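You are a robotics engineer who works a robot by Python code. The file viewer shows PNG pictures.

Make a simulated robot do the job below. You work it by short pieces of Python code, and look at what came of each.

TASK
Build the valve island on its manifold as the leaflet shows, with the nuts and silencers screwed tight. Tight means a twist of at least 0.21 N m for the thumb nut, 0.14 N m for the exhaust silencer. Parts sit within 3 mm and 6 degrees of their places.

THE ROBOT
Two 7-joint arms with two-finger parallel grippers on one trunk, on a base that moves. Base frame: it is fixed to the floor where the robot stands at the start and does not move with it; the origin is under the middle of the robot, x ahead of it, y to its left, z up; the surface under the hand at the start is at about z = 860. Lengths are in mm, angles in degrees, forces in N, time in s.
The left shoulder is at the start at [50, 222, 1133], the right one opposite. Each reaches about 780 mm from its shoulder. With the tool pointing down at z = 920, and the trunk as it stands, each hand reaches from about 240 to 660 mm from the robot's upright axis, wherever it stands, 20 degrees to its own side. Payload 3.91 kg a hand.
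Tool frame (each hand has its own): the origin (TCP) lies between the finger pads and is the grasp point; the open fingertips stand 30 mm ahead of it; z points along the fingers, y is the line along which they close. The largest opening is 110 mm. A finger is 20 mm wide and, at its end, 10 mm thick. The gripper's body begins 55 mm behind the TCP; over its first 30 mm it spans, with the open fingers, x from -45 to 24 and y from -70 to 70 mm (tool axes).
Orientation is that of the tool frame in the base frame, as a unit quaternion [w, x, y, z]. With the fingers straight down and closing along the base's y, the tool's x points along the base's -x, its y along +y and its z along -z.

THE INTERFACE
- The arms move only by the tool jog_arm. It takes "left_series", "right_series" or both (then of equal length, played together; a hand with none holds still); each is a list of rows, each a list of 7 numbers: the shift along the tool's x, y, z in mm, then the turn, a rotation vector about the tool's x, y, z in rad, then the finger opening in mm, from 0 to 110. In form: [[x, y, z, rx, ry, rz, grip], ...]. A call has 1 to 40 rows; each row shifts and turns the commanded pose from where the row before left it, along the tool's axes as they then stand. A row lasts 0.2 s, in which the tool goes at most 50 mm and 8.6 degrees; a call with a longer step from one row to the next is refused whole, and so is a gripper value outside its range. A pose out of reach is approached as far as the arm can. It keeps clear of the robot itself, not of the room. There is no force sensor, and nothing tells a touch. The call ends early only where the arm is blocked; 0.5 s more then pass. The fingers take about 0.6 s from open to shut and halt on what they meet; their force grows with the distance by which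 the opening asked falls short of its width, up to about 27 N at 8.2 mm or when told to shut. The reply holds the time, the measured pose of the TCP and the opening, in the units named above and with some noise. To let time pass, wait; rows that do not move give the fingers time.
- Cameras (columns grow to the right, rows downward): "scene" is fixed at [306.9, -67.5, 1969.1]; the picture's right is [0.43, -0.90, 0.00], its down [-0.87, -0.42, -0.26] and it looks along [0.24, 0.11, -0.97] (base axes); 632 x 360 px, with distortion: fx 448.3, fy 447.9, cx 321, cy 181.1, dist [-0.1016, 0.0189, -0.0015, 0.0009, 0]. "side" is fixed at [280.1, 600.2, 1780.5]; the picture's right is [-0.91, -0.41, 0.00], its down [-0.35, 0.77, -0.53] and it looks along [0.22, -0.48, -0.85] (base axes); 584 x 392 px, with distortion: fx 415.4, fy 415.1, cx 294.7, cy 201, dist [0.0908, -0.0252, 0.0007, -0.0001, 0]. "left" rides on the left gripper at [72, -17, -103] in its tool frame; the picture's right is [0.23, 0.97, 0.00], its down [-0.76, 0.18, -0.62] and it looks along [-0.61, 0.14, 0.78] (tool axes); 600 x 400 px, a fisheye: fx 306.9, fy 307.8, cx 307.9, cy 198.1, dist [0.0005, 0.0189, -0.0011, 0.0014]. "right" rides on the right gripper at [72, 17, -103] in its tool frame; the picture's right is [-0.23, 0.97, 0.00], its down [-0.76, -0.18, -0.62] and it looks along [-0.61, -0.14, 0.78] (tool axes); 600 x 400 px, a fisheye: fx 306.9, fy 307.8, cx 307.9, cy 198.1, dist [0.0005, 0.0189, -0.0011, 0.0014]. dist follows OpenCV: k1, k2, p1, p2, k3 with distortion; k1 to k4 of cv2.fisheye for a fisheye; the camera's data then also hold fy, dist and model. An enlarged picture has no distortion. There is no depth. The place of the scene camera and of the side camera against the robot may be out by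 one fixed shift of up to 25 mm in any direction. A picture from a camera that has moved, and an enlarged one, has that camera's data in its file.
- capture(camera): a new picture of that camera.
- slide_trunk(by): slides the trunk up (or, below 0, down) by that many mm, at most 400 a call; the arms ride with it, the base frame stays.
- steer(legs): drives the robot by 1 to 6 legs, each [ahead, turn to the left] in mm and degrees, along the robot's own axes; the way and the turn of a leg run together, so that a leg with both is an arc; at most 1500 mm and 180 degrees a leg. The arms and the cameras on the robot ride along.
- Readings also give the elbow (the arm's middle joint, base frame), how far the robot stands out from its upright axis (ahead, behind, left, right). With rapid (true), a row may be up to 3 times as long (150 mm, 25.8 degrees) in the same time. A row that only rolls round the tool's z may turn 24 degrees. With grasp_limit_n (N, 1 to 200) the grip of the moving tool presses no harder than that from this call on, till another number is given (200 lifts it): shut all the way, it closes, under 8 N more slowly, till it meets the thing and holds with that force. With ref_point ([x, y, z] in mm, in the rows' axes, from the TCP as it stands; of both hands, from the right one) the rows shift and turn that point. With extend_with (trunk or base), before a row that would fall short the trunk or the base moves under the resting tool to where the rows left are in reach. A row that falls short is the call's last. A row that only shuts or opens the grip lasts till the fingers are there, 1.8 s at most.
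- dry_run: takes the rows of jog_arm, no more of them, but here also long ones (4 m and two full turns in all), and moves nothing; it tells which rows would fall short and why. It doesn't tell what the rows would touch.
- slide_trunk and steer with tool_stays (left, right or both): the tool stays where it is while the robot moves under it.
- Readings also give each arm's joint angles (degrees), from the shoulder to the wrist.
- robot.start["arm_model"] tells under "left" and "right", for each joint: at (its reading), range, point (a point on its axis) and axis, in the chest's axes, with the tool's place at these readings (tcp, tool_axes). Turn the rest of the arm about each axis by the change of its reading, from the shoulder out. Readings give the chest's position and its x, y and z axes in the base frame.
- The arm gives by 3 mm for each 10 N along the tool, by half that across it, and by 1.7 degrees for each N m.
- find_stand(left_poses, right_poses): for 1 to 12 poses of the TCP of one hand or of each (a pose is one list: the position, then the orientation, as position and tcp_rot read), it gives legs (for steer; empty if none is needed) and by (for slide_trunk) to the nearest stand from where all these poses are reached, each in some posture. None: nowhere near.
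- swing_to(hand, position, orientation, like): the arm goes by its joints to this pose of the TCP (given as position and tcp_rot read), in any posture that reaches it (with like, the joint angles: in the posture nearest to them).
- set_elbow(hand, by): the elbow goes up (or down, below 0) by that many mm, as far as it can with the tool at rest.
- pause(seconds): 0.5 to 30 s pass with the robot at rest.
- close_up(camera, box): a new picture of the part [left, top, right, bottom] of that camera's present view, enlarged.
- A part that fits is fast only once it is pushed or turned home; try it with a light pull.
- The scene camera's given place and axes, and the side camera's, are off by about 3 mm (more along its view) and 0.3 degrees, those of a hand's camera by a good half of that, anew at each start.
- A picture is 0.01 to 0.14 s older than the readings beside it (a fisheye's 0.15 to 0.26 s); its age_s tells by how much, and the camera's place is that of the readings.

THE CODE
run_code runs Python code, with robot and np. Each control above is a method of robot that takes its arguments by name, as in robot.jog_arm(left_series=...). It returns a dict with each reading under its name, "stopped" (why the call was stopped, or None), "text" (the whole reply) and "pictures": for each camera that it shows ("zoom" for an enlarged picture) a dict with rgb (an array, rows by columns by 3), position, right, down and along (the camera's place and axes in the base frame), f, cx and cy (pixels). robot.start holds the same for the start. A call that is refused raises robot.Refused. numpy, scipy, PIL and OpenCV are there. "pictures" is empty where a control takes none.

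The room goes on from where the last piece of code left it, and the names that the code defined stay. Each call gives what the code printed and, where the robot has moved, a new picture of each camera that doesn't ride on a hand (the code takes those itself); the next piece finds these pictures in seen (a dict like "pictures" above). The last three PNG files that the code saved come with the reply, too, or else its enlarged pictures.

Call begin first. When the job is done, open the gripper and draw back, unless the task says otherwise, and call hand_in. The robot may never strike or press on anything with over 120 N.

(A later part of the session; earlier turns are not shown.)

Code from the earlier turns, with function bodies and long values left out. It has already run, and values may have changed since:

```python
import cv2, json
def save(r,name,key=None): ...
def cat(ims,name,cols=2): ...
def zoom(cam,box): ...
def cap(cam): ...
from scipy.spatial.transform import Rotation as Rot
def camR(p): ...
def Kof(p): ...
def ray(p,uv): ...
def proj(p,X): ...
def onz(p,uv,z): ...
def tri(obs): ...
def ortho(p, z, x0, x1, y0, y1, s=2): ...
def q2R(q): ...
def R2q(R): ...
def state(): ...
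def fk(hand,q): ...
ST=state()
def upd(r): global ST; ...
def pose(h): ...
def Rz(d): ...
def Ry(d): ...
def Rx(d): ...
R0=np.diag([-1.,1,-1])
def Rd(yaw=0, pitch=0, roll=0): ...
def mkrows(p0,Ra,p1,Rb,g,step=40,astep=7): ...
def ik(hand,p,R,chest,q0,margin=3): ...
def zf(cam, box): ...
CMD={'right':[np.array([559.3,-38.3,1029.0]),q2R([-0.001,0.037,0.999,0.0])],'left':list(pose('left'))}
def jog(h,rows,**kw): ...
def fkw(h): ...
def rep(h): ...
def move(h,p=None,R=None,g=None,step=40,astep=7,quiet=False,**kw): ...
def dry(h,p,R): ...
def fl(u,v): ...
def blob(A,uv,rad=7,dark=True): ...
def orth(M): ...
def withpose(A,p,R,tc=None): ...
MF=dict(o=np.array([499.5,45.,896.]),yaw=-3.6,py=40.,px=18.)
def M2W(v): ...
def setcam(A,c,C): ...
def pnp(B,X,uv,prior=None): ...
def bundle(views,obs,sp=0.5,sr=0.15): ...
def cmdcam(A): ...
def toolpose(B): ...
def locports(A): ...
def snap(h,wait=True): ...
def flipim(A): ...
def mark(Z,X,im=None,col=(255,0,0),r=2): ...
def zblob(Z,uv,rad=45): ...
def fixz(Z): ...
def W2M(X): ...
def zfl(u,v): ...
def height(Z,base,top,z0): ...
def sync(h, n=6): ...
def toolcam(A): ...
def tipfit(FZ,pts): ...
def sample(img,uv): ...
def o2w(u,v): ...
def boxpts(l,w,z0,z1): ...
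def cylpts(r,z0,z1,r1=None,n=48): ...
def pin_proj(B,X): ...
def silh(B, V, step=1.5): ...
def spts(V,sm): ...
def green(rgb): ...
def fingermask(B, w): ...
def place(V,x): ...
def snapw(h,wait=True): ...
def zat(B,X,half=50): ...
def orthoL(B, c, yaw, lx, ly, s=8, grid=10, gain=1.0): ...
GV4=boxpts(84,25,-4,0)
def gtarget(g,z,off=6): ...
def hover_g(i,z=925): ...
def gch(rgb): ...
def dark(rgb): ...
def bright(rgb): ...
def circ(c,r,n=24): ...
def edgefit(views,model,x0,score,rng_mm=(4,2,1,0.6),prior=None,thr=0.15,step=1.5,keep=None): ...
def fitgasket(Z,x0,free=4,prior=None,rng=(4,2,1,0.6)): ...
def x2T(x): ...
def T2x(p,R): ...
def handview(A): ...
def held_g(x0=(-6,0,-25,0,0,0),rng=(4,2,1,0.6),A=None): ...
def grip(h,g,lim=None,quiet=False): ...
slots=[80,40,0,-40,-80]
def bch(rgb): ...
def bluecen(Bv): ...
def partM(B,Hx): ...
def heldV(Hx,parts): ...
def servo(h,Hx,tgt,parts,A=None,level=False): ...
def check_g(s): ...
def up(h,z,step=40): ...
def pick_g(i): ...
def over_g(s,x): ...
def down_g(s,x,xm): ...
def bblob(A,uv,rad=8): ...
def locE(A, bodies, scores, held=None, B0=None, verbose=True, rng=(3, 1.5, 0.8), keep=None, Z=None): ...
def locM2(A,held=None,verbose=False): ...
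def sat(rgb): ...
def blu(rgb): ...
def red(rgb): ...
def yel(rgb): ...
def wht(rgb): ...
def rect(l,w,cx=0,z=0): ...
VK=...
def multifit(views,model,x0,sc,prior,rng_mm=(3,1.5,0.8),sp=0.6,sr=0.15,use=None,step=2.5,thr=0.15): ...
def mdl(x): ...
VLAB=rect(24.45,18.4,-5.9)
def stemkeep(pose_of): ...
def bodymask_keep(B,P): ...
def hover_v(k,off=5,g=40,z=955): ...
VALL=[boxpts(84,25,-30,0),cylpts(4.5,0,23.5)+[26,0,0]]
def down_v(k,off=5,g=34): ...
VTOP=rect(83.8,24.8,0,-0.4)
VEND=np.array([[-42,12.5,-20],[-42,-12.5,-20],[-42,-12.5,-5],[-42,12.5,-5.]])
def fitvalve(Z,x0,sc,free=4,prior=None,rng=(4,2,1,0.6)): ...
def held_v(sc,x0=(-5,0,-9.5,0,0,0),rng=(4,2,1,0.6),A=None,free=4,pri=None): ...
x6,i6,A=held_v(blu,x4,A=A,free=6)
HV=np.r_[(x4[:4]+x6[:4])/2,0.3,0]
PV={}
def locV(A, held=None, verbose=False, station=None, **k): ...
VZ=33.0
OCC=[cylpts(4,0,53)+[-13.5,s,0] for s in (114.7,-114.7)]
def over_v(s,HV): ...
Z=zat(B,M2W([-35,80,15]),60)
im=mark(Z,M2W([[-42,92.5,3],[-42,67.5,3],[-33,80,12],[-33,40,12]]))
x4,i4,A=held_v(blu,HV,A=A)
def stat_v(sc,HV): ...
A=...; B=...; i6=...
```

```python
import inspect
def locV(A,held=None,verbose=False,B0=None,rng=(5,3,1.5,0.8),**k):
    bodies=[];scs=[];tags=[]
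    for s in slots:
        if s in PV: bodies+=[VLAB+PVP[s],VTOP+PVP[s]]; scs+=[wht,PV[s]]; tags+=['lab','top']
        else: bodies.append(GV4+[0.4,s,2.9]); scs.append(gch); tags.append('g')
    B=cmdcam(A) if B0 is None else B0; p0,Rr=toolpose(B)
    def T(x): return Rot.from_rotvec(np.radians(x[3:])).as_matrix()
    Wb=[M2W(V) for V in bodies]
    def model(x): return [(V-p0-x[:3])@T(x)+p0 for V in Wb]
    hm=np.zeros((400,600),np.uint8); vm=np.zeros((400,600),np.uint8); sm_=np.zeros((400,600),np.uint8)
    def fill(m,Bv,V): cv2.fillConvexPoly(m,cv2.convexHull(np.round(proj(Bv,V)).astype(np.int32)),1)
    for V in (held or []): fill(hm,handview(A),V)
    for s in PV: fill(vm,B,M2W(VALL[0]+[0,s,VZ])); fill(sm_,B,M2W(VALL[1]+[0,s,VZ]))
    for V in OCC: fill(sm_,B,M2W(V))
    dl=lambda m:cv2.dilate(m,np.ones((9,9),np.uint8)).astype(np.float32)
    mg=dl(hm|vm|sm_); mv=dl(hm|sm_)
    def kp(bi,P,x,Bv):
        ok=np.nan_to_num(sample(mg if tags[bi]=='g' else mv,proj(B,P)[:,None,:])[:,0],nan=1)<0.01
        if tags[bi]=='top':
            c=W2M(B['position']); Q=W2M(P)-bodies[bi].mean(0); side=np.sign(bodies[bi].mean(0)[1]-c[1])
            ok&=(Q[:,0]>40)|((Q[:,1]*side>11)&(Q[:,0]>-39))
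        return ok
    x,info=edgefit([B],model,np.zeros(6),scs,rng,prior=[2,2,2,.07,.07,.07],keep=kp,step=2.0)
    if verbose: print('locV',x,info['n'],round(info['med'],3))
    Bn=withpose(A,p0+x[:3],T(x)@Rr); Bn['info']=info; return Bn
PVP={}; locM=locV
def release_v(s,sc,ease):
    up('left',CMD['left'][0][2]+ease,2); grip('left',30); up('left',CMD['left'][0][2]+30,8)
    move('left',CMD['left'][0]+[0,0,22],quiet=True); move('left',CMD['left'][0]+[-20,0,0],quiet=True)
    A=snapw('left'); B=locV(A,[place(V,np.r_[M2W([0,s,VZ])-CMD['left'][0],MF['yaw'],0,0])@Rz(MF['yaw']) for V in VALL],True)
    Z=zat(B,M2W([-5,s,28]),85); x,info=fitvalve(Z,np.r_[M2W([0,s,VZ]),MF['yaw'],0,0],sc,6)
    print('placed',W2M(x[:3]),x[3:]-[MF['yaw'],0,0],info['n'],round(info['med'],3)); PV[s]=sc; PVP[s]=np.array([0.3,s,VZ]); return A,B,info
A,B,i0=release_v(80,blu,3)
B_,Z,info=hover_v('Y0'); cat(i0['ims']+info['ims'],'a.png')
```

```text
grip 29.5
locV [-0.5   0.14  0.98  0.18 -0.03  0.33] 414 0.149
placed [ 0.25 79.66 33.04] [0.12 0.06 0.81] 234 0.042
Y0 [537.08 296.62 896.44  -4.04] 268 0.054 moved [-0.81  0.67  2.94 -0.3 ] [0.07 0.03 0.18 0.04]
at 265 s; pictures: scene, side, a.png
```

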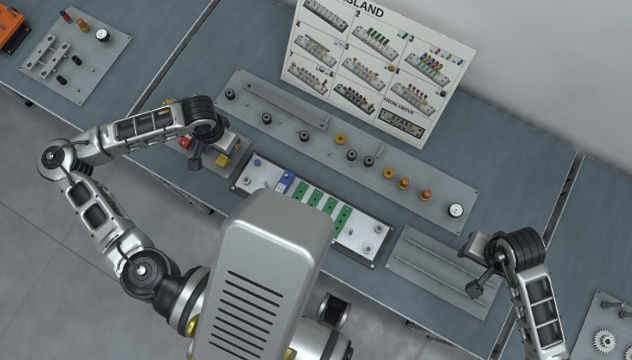

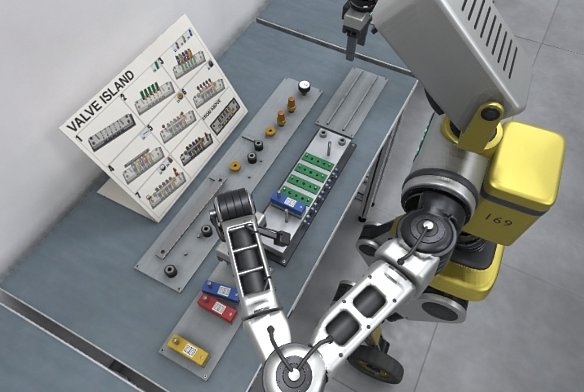

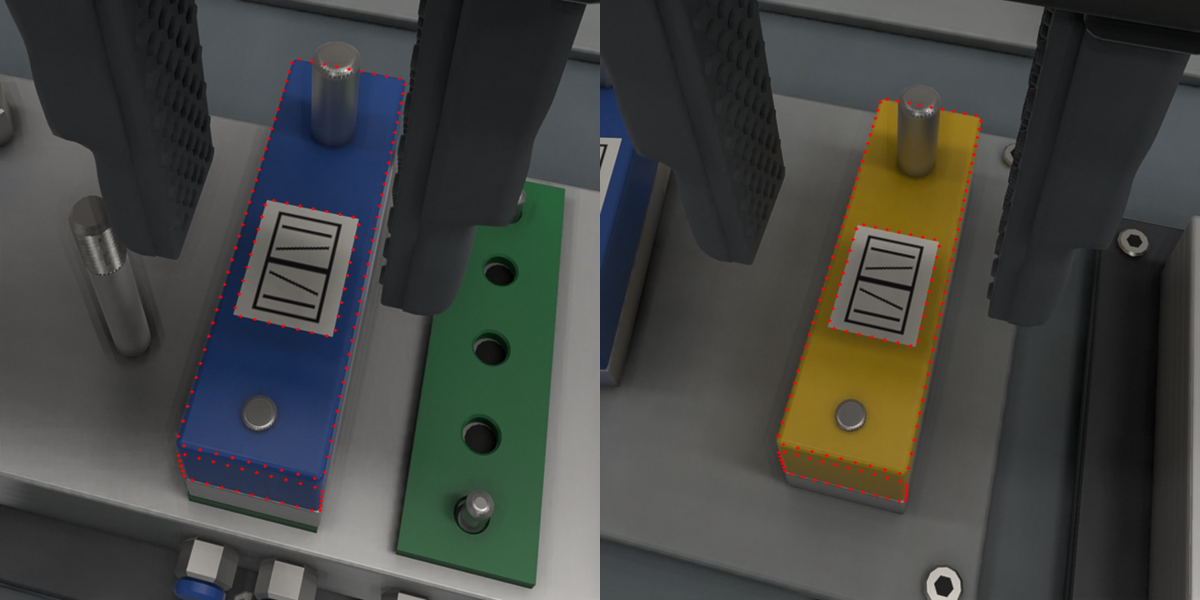

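```python
def take_v(k,off=5,g=34):
    sc=VK[k][1]; x,info,A=down_v(k,off,g); assert abs(x[1])<1.8 and info['n']>100
    grip('left',0,25); assert 23<ST['left_grip_width']<26
    up('left',CMD['left'][0][2]+12,6)
    x4,i4,A=held_v(sc,np.r_[x[:4],0,0]); x6,i6,A=held_v(sc,x4,A=A,free=6,pri=[9,9,9,9,9,.5])
    assert abs(x6[4])<2 and i6['n']>100
    return np.r_[(x4[:4]+x6[:4])/2,x6[4]/2,0],i6
def insert_v(s,sc,HV):
    A,B=over_v(s,HV); xm=partM(B,HV); assert np.hypot(xm[0],xm[1]-s)<1.5
    servo('left',HV,[0.2,s-0.1,38.5,0],VALL,A)
    return stat_v(sc,HV)
HV,i1=take_v('Y0'); A,B,xm,i6=insert_v(40,yel,HV); rep('left'); cat(B['info']['ims']+i6['ims'],'a.png')
```

```text
in hand [ -5.12   0.51 -36.43   0.19   0.     0.  ] 269 0.045
corr [-0.08  0.52 -0.43]
l cmd [541.99 296.79 905.52] ypr -3.8 -0.0 0.0 d [0.21 0.31 0.38] fk [-0.3   0.92 -0.14] dr [-0.11  0.12 -0.17] g 33.7 q [ 77  70 -83 117  84 -87  43] cz 1136.6
in hand [ -4.13  -0.71 -10.08   0.18   0.     0.  ] 238 0.041
grip 24.2
in hand [ -4.06   0.17 -10.59  -0.1    0.     0.  ] 147 0.066
in hand [ -3.89   0.25 -10.92   0.04   0.64   0.11] 149 0.034
locV [ 0.3   0.13  0.1   0.13 -0.02  0.09] 385 0.12
part in manifold frame [ 0.29 40.38 59.34  0.06  0.3   0.13]
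locV [-0.2   0.48  0.15  0.13 -0.02  0.15] 370 0.125
part in manifold frame [-0.51 40.31 50.05  0.06  0.31  0.13]
locV [-0.35 -0.2   0.67  0.12 -0.02  0.18] 366 0.112
[-0.12 39.31 45.52  0.03  0.31  0.12]
locV [-0.35 -0.2   0.67  0.12 -0.02  0.18] 366 0.112
part in manifold frame [-0.12 39.31 45.52  0.03  0.31  0.12]
in hand [ -3.86   0.25 -10.94   0.05   0.67   0.08] 149 0.033
locV [-0.21  0.31  1.24  0.06 -0.02  0.29] 367 0.123
  valve [ 0.42 40.45 38.89  0.19  0.65  0.13]
l cmd [507.48  86.85 945.67] ypr -3.8 -0.0 0.0 d [ 1.52 -0.55  0.93] fk [ 1.37  0.72 -0.1 ] dr [-0.23  0.12 -0.15] g 24.2 q [ 85  34 -85 120  88 -94  82] cz 1134.2
at 278 s; pictures: scene, side, a.png
```

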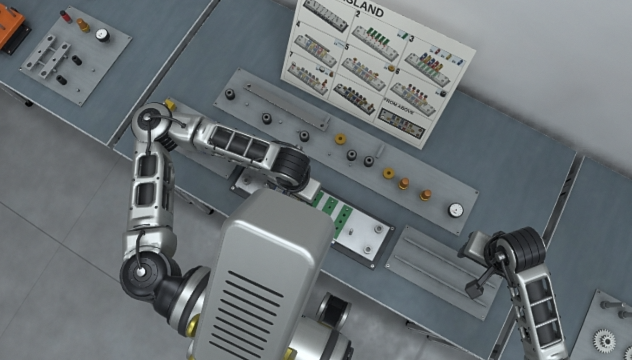

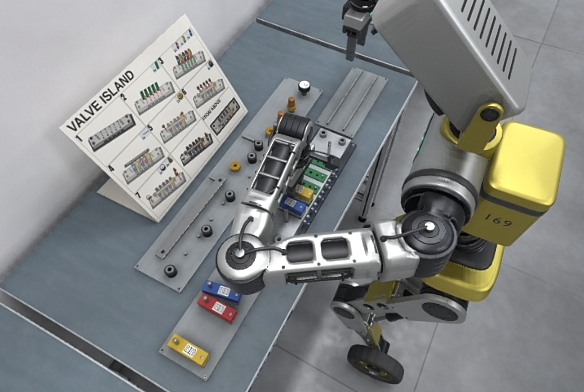

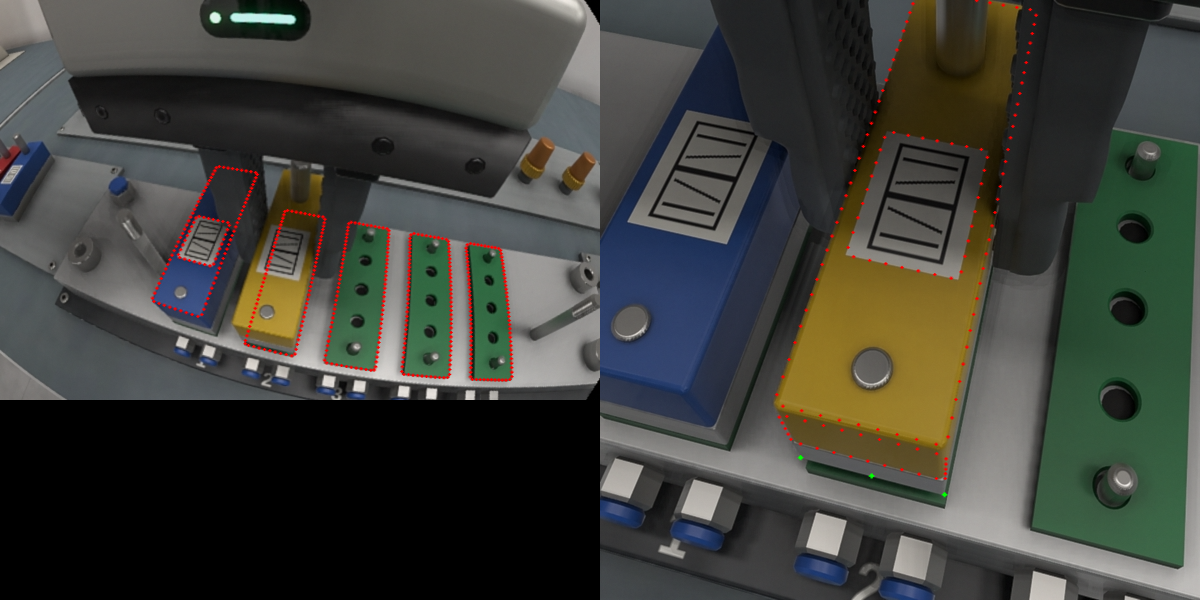

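```python
def seat_v(s,sc,HV,xm):
    assert xm[2]<40.3
    up('left',CMD['left'][0][2]-(xm[2]-33),2); up('left',CMD['left'][0][2]-2.5,2); A,B,xm,i6=stat_v(sc,HV); rep('left')
    assert xm[2]<34.5
    return release_v(s,sc,2.5)
A,B,i0=seat_v(40,yel,HV,xm)
B_,Z,info=hover_v('B1'); ZR=zat(B_,VK['R'][0][:3],95); xr,ir=fitvalve(ZR,VK['R'][0],red,rng=(6,4,2,1,.6)); print(xr,ir['n'],ir['med']); VK['R'][0]=xr
cat(i0['ims']+info['ims']+ir['ims'],'a.png',3)
b=VK['B1'][0]
for xx in (-42,-35,-25,-15,-10,0,42):
    P=place(np.array([[xx,12.5,0]]),np.r_[b,0,0])[0]; q=(P-xr[:3])@Rz(xr[3]); print(xx,-q[1]-12.5)
```

```text
in hand [ -3.85   0.26 -10.96   0.06   0.67   0.07] 149 0.031
locV [-0.51  0.04  3.21  0.11 -0.04  0.27] 364 0.131
  valve [ 0.16 40.17 32.45  0.19  0.64  0.18]
l cmd [507.48  86.85 937.28] ypr -3.8 -0.0 0.0 d [ 1.22 -0.65  2.12] fk [0.61 0.28 1.87] dr [-0.11  0.12 -0.15] g 24.2 q [ 85  34 -85 120  87 -94  82] cz 1134.2
grip 30.3
locV [-1.26  0.02  0.15  0.07  0.06  0.16] 339 0.156
placed [ 0.24 39.79 32.44] [-0.14  0.13  0.97] 247 0.04
B1 [549.36 372.96 895.96   7.01] 268 0.06 moved [-1.67  0.6   2.46 -0.21] [0.06 0.04 0.2  0.04]
[540.63 408.23 895.9   -3.71] 201 0.048741283000089106
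-42 17.652396831038892
-35 16.350667280249798
-25 14.49105363626542
-15 12.631439992280981
-10 11.701633170288783
0 9.842019526304345
42 2.031642221569747
at 289 s; pictures: scene, side, a.png
```

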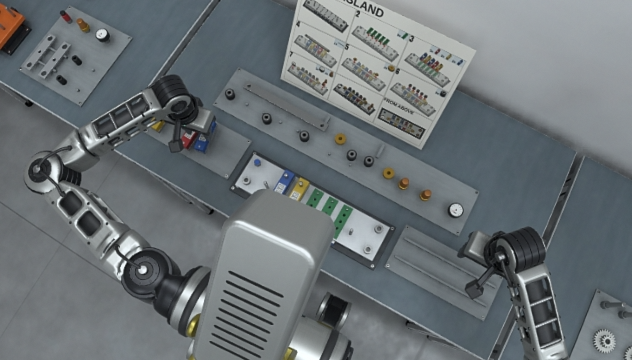

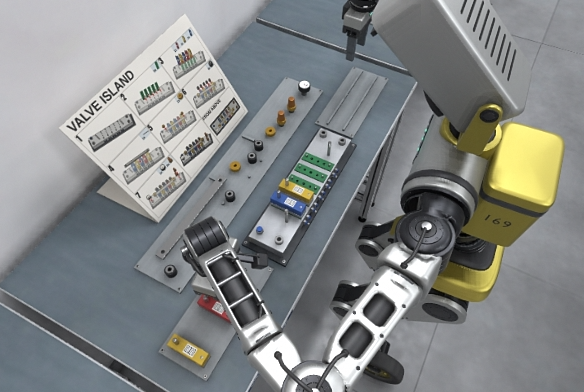

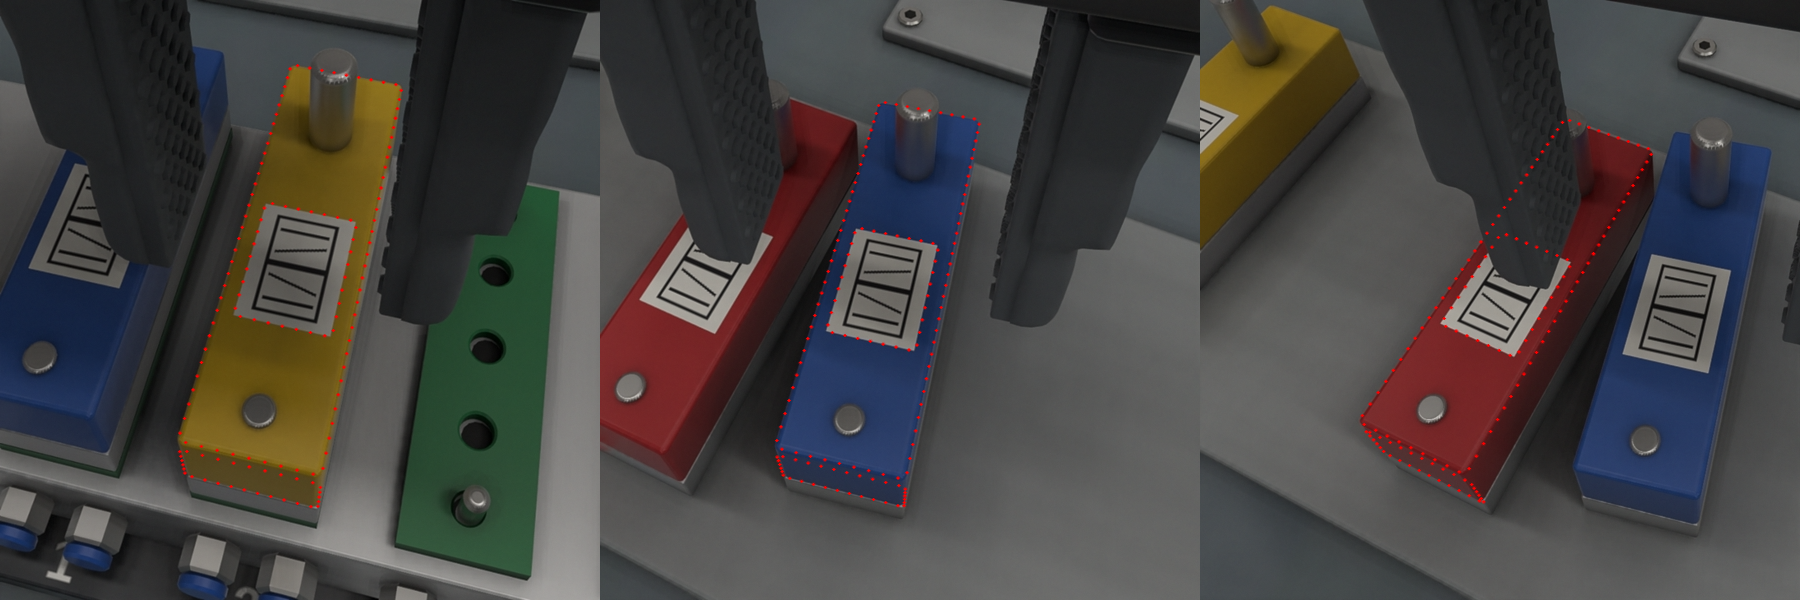

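```python
v=VK['B1'][0]; off=-32
move('left',gtarget(v,955,off),Rd(v[3]),g=31,quiet=True); move('left',gtarget(v,v[2]+38,off),step=15,quiet=True); move('left',gtarget(v,v[2]+34,off),step=15,quiet=True)
x,info,A=held_v(blu,(32,0,-34,0,0,0))
p,R=CMD['left']; corr=R@R0.T@np.array([x[0]+off,x[1]-1.3,x[2]+34]); print(corr)
move('left',p+corr+[0,0,-3],Rz(x[3])@R,step=8,quiet=True); x,i1,A=held_v(blu,(32,1.3,-31,0,0,0))
cat([flipim(A)]+i1['ims'],'a.png')
```

```text
in hand [ 33.44  -0.27 -33.95  -0.05   0.     0.  ] 203 0.036
[ 1.62 -1.38  0.05]
in hand [ 32.34   1.3  -31.3   -0.12   0.     0.  ] 226 0.039
at 293 s; pictures: scene, side, a.png
```

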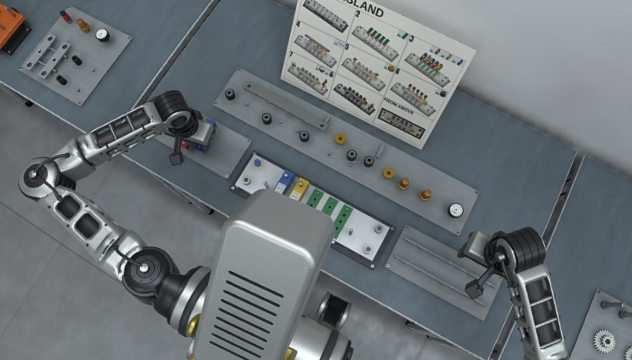

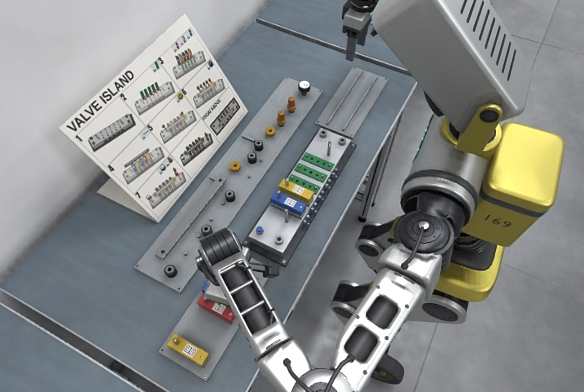

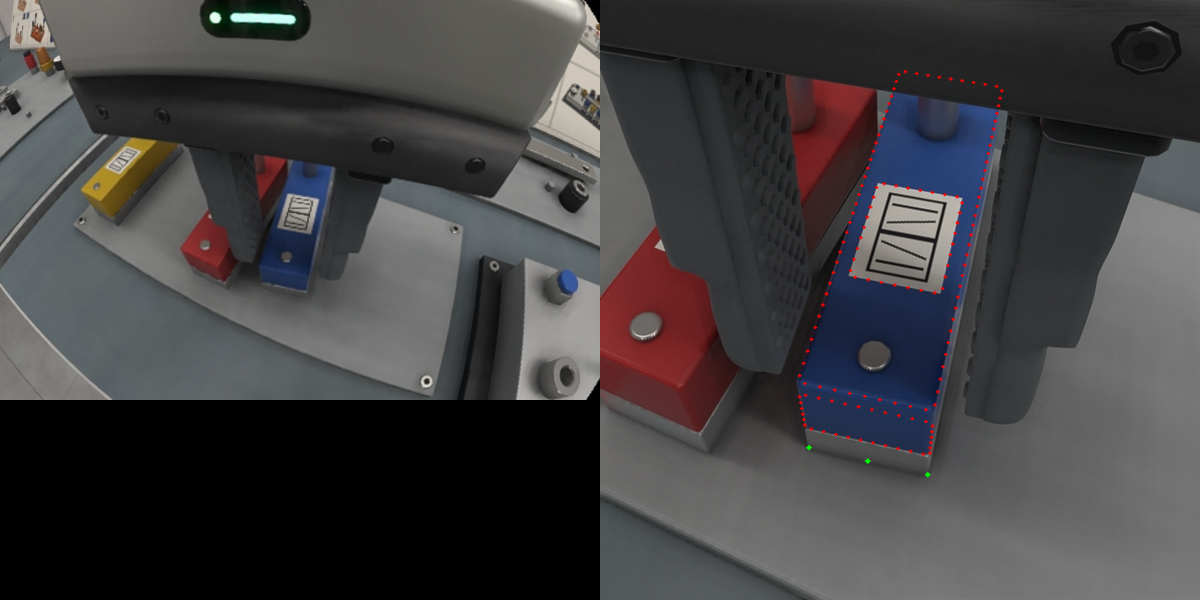

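```python
up('left',CMD['left'][0][2]-6,3); rep('left'); up('left',CMD['left'][0][2]-14,4); rep('left')
x,i1,A=held_v(blu,(32,1.3,-11.3,0,0,0)); assert abs(x[2]+11.3)<2.5
grip('left',0,27); z0=CMD['left'][0][2]; up('left',z0+4,3)
x6,i2,A=held_v(blu,np.r_[x[0],0,x[2],0,0,0],free=6,pri=[9,9,9,9,9,.5])
move('left',CMD['left'][0]+[0,-25,0],step=8,quiet=True)
move('left',gtarget(np.r_[541,325,0,-3.6],z0+4,-32),Rd(-3.6),step=8,astep=3,quiet=True); up('left',z0-0.5,2); grip('left',36); up('left',960,15)
VK['B1'][0]=np.r_[541,325,895.5,-3.6]
B_,Z,info=hover_v('B1'); cat(i2['ims']+[flipim(B_)]+info['ims'],'a.png',3)
```

```text
l cmd [519.22 367.68 921.  ] ypr 7.0 -0.0 0.0 d [-0.42 -1.18 -0.5 ] fk [ 0.1  -1.68 -0.63] dr [0.11 0.12 0.15] g 31.3 q [ 76  82 -80 117  87 -88  42] cz 1132.7
l cmd [519.22 367.68 907.  ] ypr 7.0 -0.0 0.0 d [ 0.08 -0.28 -0.  ] fk [-0.12 -2.04 -0.42] dr [0.11 0.01 0.15] g 31.3 q [ 75  82 -81 117  85 -86  42] cz 1132.7
in hand [ 32.74   1.36 -11.69   0.09   0.     0.  ] 181 0.035
grip 24.7
in hand [ 32.28   0.44 -11.63   0.36   0.29  -0.17] 109 0.008
grip 36.4
B1 [541.38 324.59 895.03  -3.37] 267 0.058 moved [ 0.38 -0.41 -0.47  0.23] [0.08 0.03 0.19 0.04]
at 305 s; pictures: scene, side, a.png
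```

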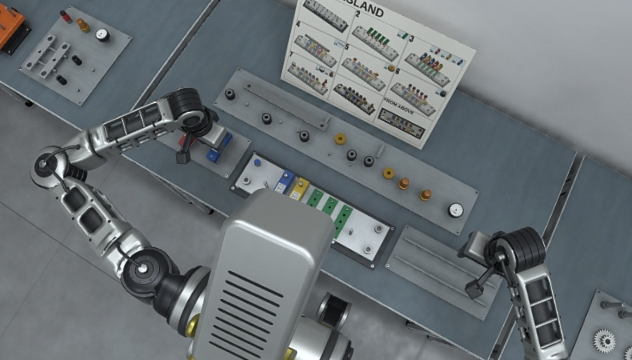

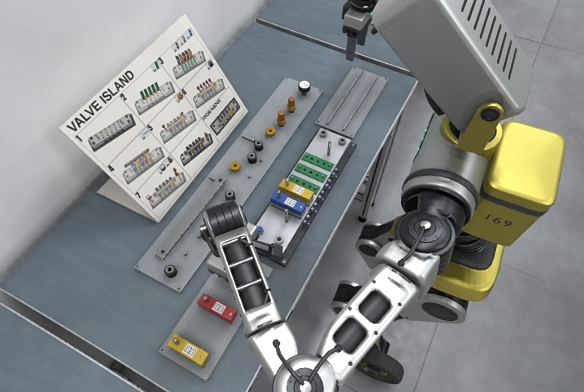

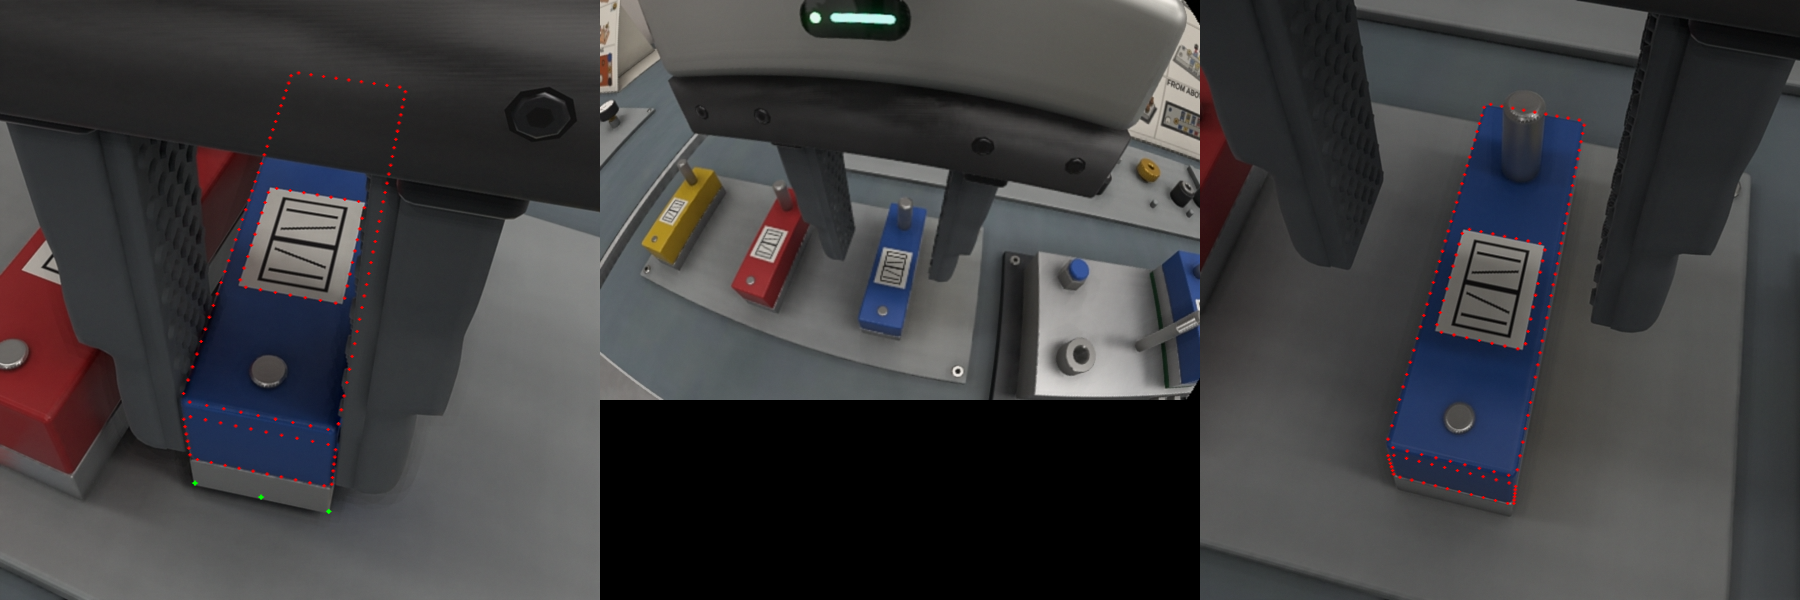

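```python
HV,i1=take_v('B1'); A,B,xm,i6=insert_v(0,blu,HV); rep('left'); cat(B['info']['ims']+i6['ims'],'a.png')
```

```text
in hand [ -6.12   0.83 -35.94   0.2    0.     0.  ] 268 0.044
corr [-1.06  0.89  0.06]
l cmd [545.3  325.18 904.59] ypr -3.2 -0.0 0.0 d [-0.2  -0.08 -0.59] fk [ 1.72 -0.33  1.5 ] dr [-0.11  0.12  0.08] g 34.5 q [ 76  73 -82 114  84 -87  38] cz 1137.3
in hand [-4.56  0.54 -9.22 -0.27  0.    0.  ] 235 0.067
grip 24.6
in hand [-4.62  0.15 -9.34 -0.21  0.    0.  ] 146 0.071
in hand [-4.44  0.23 -9.69 -0.05  0.68  0.14] 148 0.035
locV [-1.29  0.13 -1.92 -0.01  0.05  0.19] 345 0.14
part in manifold frame [-1.3   0.23 58.56  0.06  0.39 -0.01]
locV [-1.09  0.08 -1.65 -0.06  0.03  0.23] 351 0.15
part in manifold frame [ 0.21 -0.05 50.27  0.04  0.36 -0.06]
locV [-0.73 -0.03 -1.54 -0.08 -0.    0.26] 337 0.151
[ 0.36 -0.1  45.1   0.03  0.33 -0.08]
locV [-0.73 -0.03 -1.54 -0.08 -0.    0.26] 337 0.151
part in manifold frame [ 0.36 -0.1  45.1   0.03  0.33 -0.08]
in hand [-4.39  0.22 -9.72 -0.08  0.66  0.03] 147 0.036
locV [-0.58  0.42 -1.7  -0.15  0.01  0.32] 326 0.15
  valve [ 0.47  0.38 38.13  0.11  0.66 -0.12]
l cmd [505.91  46.78 946.64] ypr -3.7 -0.0 0.0 d [-0.01 -0.38 -0.04] fk [-0.2   0.19 -1.9 ] dr [-0.   -0.11  0.18] g 24.6 q [ 85  26 -85 116  87 -94  87] cz 1137.5
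at 320 s; pictures: scene, side, a.png
```

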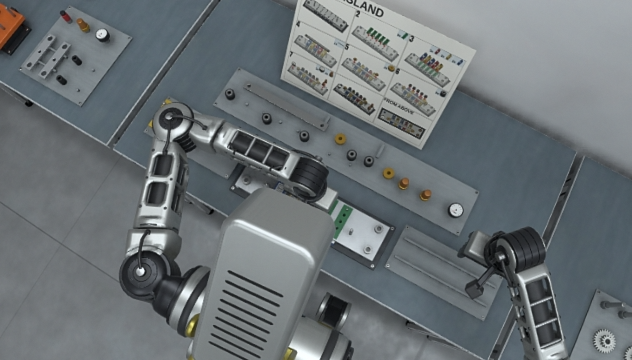

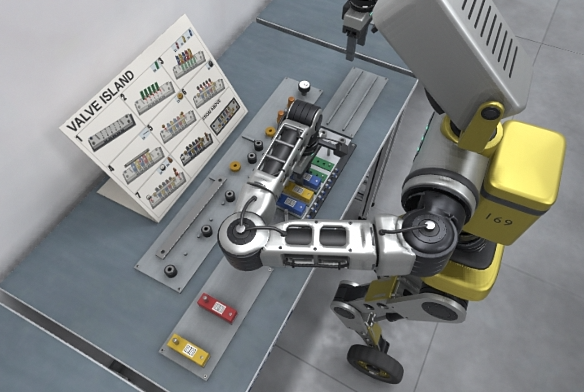

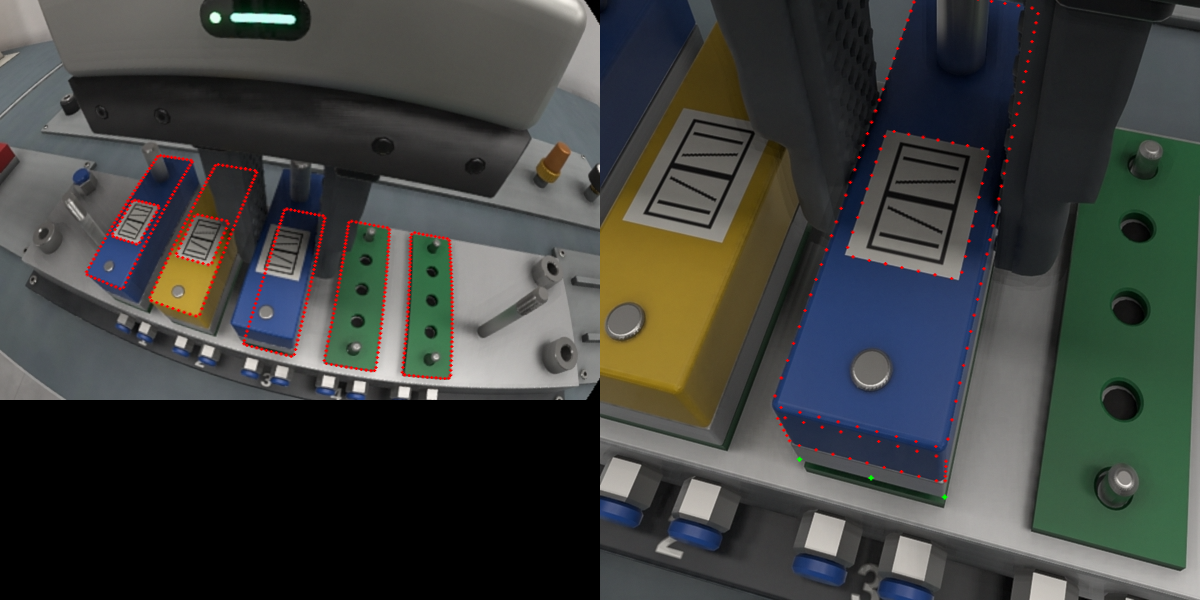

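```python
A,B,i0=seat_v(0,blu,HV,xm)
B_,Z,info=hover_v('R'); assert info['n']>200 and info['med']<0.12
HV,i1=take_v('R'); A,B,xm,i6=insert_v(-40,red,HV); rep('left'); cat(i0['ims']+B['info']['ims']+i6['ims'],'a.png',3)
```

```text
in hand [-4.41  0.24 -9.7  -0.05  0.68  0.04] 147 0.035
locV [-0.48  0.21 -0.43 -0.1   0.04  0.26] 324 0.137
  valve [ 0.55  0.2  31.8   0.09  0.71 -0.06]
l cmd [505.91  46.78 939.01] ypr -3.7 -0.0 0.0 d [ 0.19 -1.58  0.79] fk [ 0.24 -0.22 -0.35] dr [-0.   -0.    0.18] g 24.6 q [ 84  26 -86 116  86 -94  87] cz 1137.5
grip 29.9
locV [ 0.04  0.83 -1.12 -0.1   0.06  0.22] 297 0.144
placed [ 0.72  0.14 31.82] [-0.16  0.18  0.29] 238 0.041
R [540.82 408.22 896.51  -4.07] 268 0.055 moved [ 0.19 -0.01  0.61 -0.36] [0.08 0.03 0.19 0.03]
in hand [ -5.02  -0.96 -36.75   0.11   0.     0.  ] 269 0.051
corr [-0.09 -0.96 -0.75]
l cmd [545.71 406.91 905.25] ypr -4.0 -0.0 0.0 d [ 1.19 -0.91  0.15] fk [ 0.07 -1.26 -0.33] dr [-0.   -0.   -0.05] g 33.8 q [ 72  80 -78 106  86 -86  22] cz 1133.1
in hand [-4.7   0.6  -9.64  0.13  0.    0.  ] 230 0.042
grip 24.6
in hand [-4.62  0.03 -9.87  0.11  0.    0.  ] 147 0.073
in hand [ -4.43   0.14 -10.26   0.29   0.75   0.07] 146 0.034
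locV [-0.55  0.66  0.58 -0.16 -0.11  0.18] 312 0.113
part in manifold frame [ -0.57 -39.34  60.5    0.39   0.25  -0.15]
locV [-0.68  0.21  0.4  -0.18 -0.14  0.03] 301 0.103
part in manifold frame [ -0.1  -40.45  49.82  -0.15   0.22  -0.17]
locV [-0.33  0.23 -0.46 -0.17 -0.14 -0.05] 299 0.108
[  0.35 -39.95  44.13  -0.08   0.23  -0.17]
locV [-0.33  0.23 -0.46 -0.17 -0.14 -0.05] 299 0.108
part in manifold frame [  0.35 -39.95  44.13  -0.08   0.23  -0.17]
in hand [ -4.39   0.16 -10.28   0.28   0.81   0.11] 147 0.029
locV [-0.15  0.2  -0.32 -0.19 -0.1  -0.11] 298 0.1
  valve [  0.51 -40.04  38.43   0.01   0.7   -0.08]
l cmd [502.96   6.7  946.13] ypr -3.8 -0.0 0.0 d [ 0.04 -0.4   0.27] fk [ 0.53 -0.81 -1.2 ] dr [-0.23 -0.11 -0.26] g 24.5 q [ 86  18 -86 112  87 -94  89] cz 1137.3
at 346 s; pictures: scene, side, a.png
```

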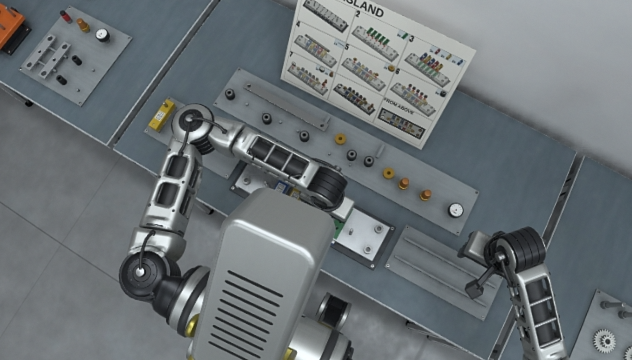

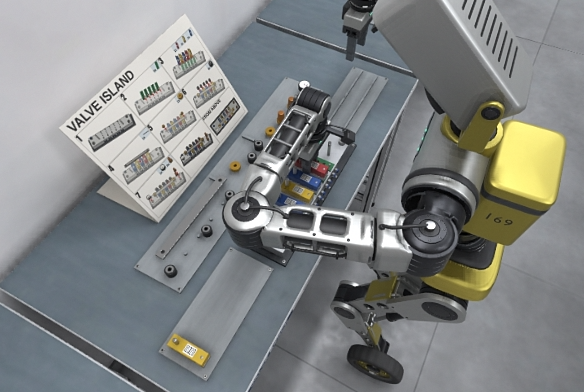

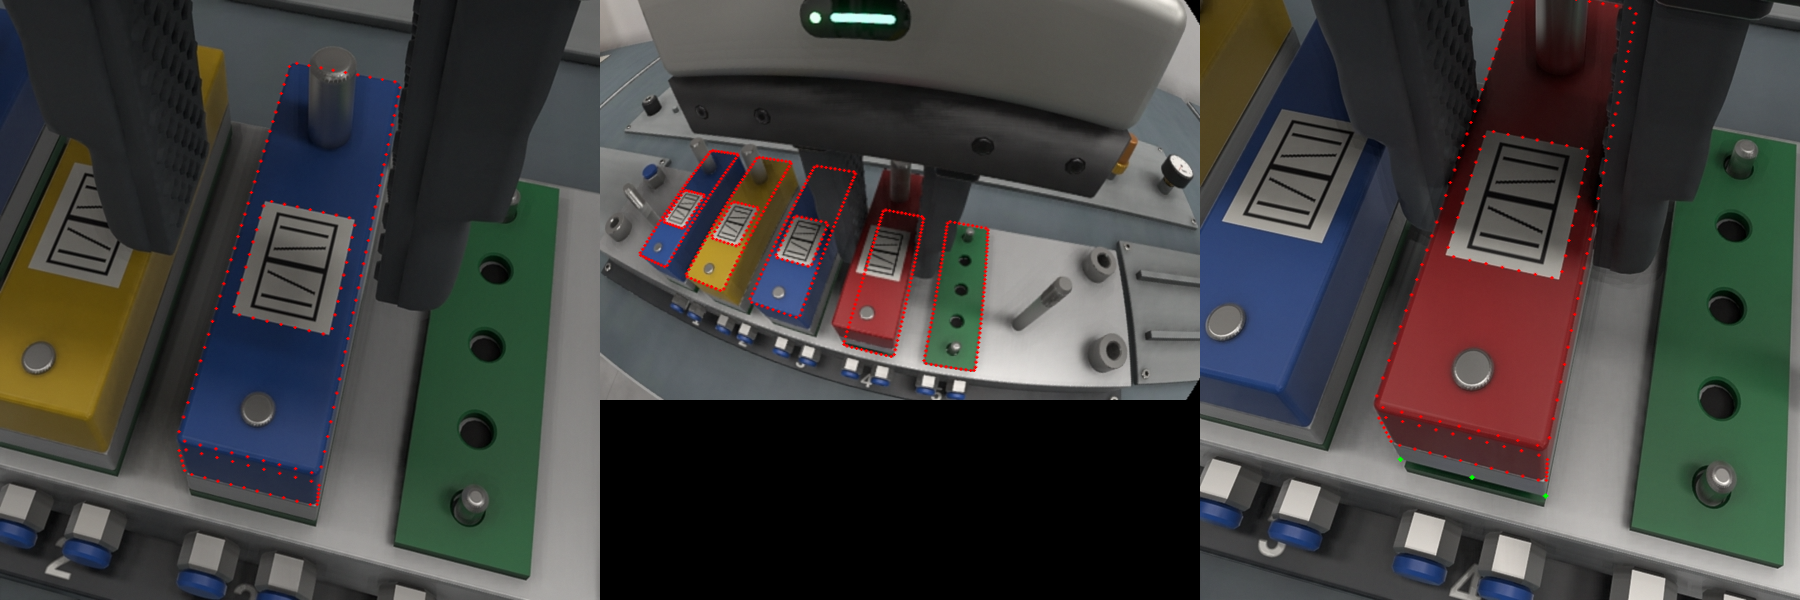

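```python
A,B,i0=seat_v(-40,red,HV,xm)
up('left',1010); print(dry('left',[556,505,1000],Rd(-4)))
B_,Z,info=hover_v('Y1'); assert info['n']>200 and info['med']<0.12
HV,i1=take_v('Y1'); A,B,xm,i6=insert_v(-80,yel,HV); rep('left'); cat(i0['ims']+B['info']['ims']+i6['ims'],'a.png',3)
```

```text
in hand [ -4.38   0.16 -10.3    0.27   0.79   0.08] 146 0.031
locV [ 0.14  0.53  0.92 -0.22  0.02 -0.09] 277 0.117
  valve [  0.77 -39.7   31.72   0.02   0.8   -0.14]
l cmd [502.96   6.7  938.19] ypr -3.8 -0.0 0.0 d [0.54 0.2  0.81] fk [ 1.09 -0.37  0.06] dr [-0.23  0.01 -0.26] g 24.5 q [ 85  18 -87 112  86 -93  89] cz 1137.3
grip 30.4
locV [-0.96  0.03  0.48 -0.14 -0.01 -0.17] 260 0.109
placed [  0.64 -40.2   32.01] [-0.23  0.17  1.31] 264 0.037
every row is in reach
Y1 [550.76 504.26 896.96  -3.9 ] 268 0.055 moved [-0.55 -1.87  3.46 -0.3 ] [0.07 0.02 0.18 0.03]
in hand [ -4.72  -0.1  -36.62   0.17   0.     0.  ] 268 0.054
corr [ 0.27 -0.11 -0.62]
l cmd [556.02 503.8  905.84] ypr -3.7 -0.0 0.0 d [1.18 1.9  0.76] fk [ 0.36 -0.03  1.19] dr [ 0.    0.11 -0.28] g 34.5 q [ 72  82 -76  88  88 -86   2] cz 1133.3
in hand [ -2.57  -0.71 -10.03   0.13   0.     0.  ] 193 0.033
grip 24.5
in hand [ -0.61   2.49 -19.7   -0.12   0.     0.  ] 83 0.011
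in hand [  0.23   2.67 -20.58   0.83   3.75   0.84] 92 0.019
Traceback (most recent call last):
  File "code62", line 4, in <module>
    HV,i1=take_v('Y1'); A,B,xm,i6=insert_v(-80,yel,HV); rep('left'); cat(i0['ims']+B['info']['ims']+i6['ims'],'a.png',3)
          ~~~~~~^^^^^^
  File "code56", line 6, in take_v
    assert abs(x6[4])<2 and i6['n']>100
           ^^^^^^^^^^^^^^^^^^^^^^^^^^^^
AssertionError
at 364 s; pictures: scene, side, 813_zoom.png, 818_zoom.png, 819_zoom.png
```

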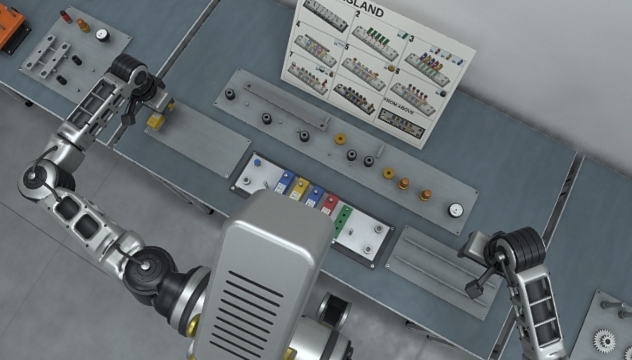

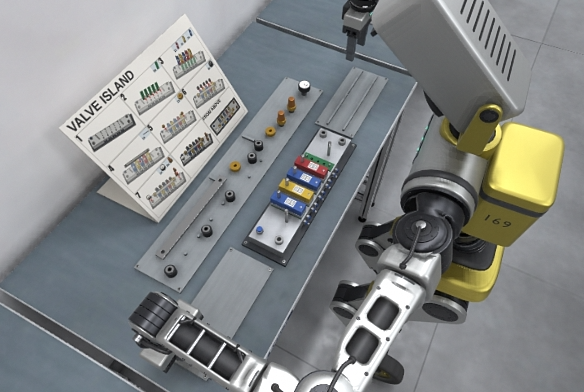

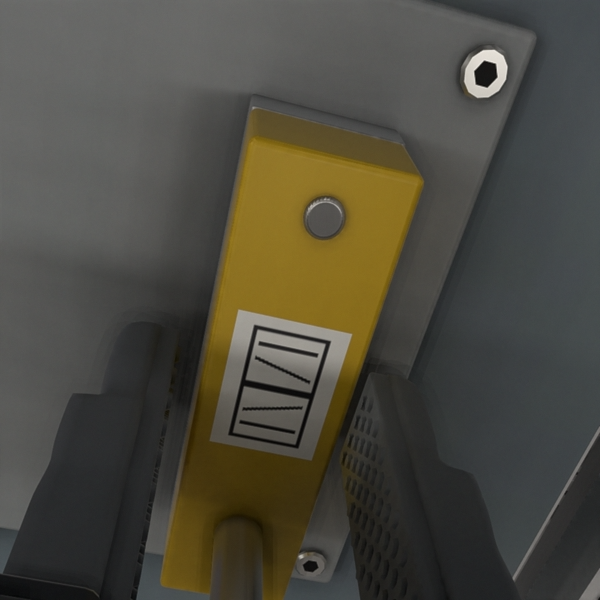

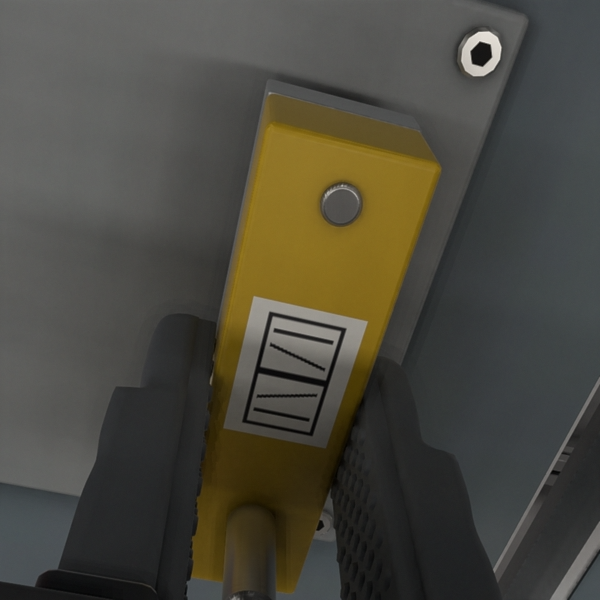

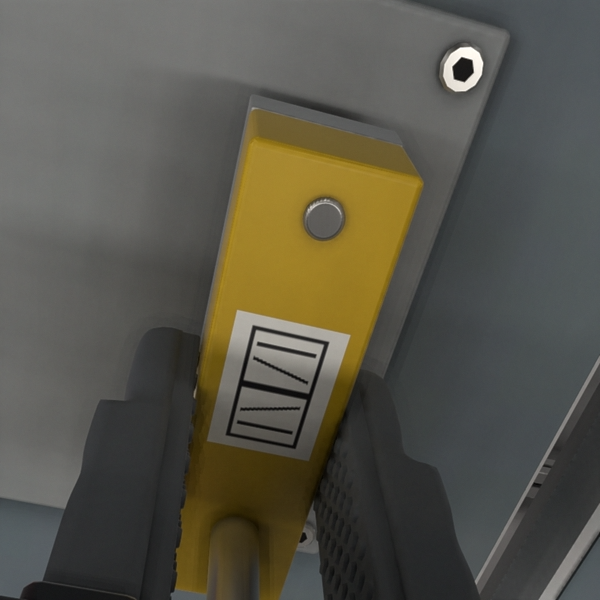

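```python
def nsat(rgb): return -sat(rgb)
def fitvalve(Z,x0,sc,free=4,prior=None,rng=(4,2,1,0.6)):
    po=(lambda y:np.r_[y,0,0]) if free==4 else (lambda y:y)
    sk=stemkeep(po)
    def kp(bi,P,x,B):
        p,R=x2T(po(x)); Q=(P-p)@R; ok=sk(bi,P,x,B)
        if bi==0: ok&=(Q[:,0]>-40)&(np.abs(Q[:,1])+np.abs(Q[:,0])<52.5)
        if bi==2: ok&=(Q[:,2]<-19.9)&(np.abs(Q[:,1])<11)
        return ok
    x,info=edgefit([Z],lambda y:[place(V,po(y)) for V in (VTOP,VLAB,VEND)],x0[:free],[sc,nsat,sc],rng[:-2],prior=prior,keep=kp,step=1.0)
    return edgefit([Z],lambda y:[place(V,po(y)) for V in (VTOP,VLAB,VEND)],x,[sc,wht,sc],rng[-2:],prior=prior,keep=kp,step=1.0)
x4,i4,A=held_v(yel,np.r_[-4,0,-10,0,0,0]); x6,i6,A=held_v(yel,x4,A=A,free=6,pri=[9,9,9,9,9,.5]); cat(i4['ims']+i6['ims'],'a.png')
```

```text
in hand [ -6.26   0.15 -10.54  -0.06   0.     0.  ] 154 0.065
in hand [ -6.04   0.26 -10.96   0.13   0.73   0.22] 148 0.032
at 365 s; pictures: scene, side, a.png
```

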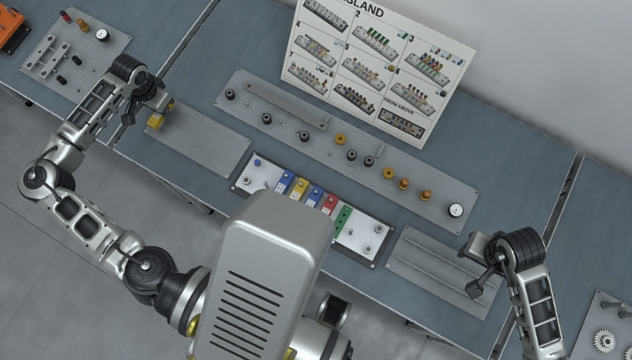

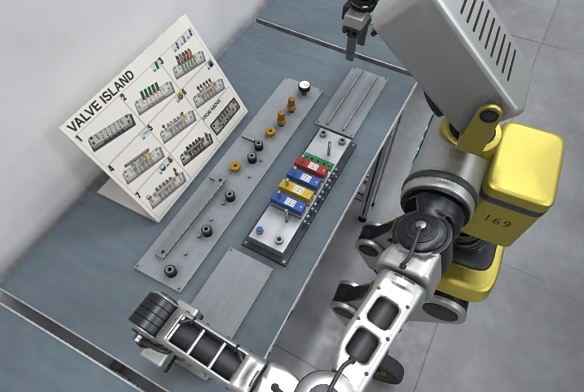

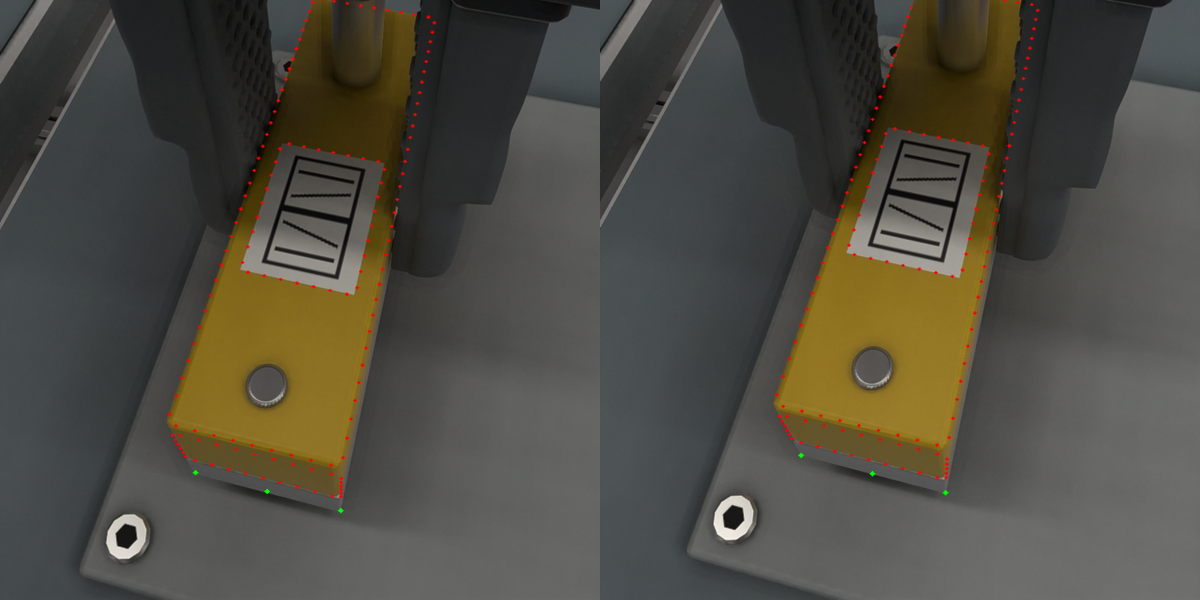

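```python
HV=np.r_[(x4[:4]+x6[:4])/2,x6[4]/2,0]
A,B,xm,i6=insert_v(-80,yel,HV); rep('left'); cat(B['info']['ims']+i6['ims'],'a.png')
```

```text
locV [ 0.35 -0.86  0.1  -0.08 -0.07 -0.06] 300 0.119
part in manifold frame [  0.42 -80.64  59.34  -0.03   0.29  -0.07]
locV [ 1.36  0.52  0.22 -0.1  -0.1  -0.07] 293 0.101
part in manifold frame [  0.93 -78.56  50.12  -0.     0.26  -0.09]
locV [ 0.23  0.73 -0.48 -0.05 -0.14 -0.04] 278 0.108
[ -1.14 -79.85  44.29   0.03   0.22  -0.05]
locV [ 0.23  0.73 -0.48 -0.05 -0.14 -0.04] 278 0.108
part in manifold frame [ -1.14 -79.85  44.29   0.03   0.22  -0.05]
in hand [ -5.97   0.28 -10.94   0.09   0.77   0.15] 149 0.03
locV [ 0.36  1.19  0.15 -0.07 -0.15 -0.  ] 280 0.106
  valve [  0.47 -79.57  38.95   0.1    0.62   0.09]
l cmd [501.5  -33.95 946.83] ypr -3.6 -0.0 0.0 d [ 0.8  -0.45 -0.03] fk [0.35 1.06 0.93] dr [ 0.    0.11 -0.19] g 24.5 q [ 88  10 -87 105  89 -93  91] cz 1134.2
at 374 s; pictures: scene, side, a.png
```

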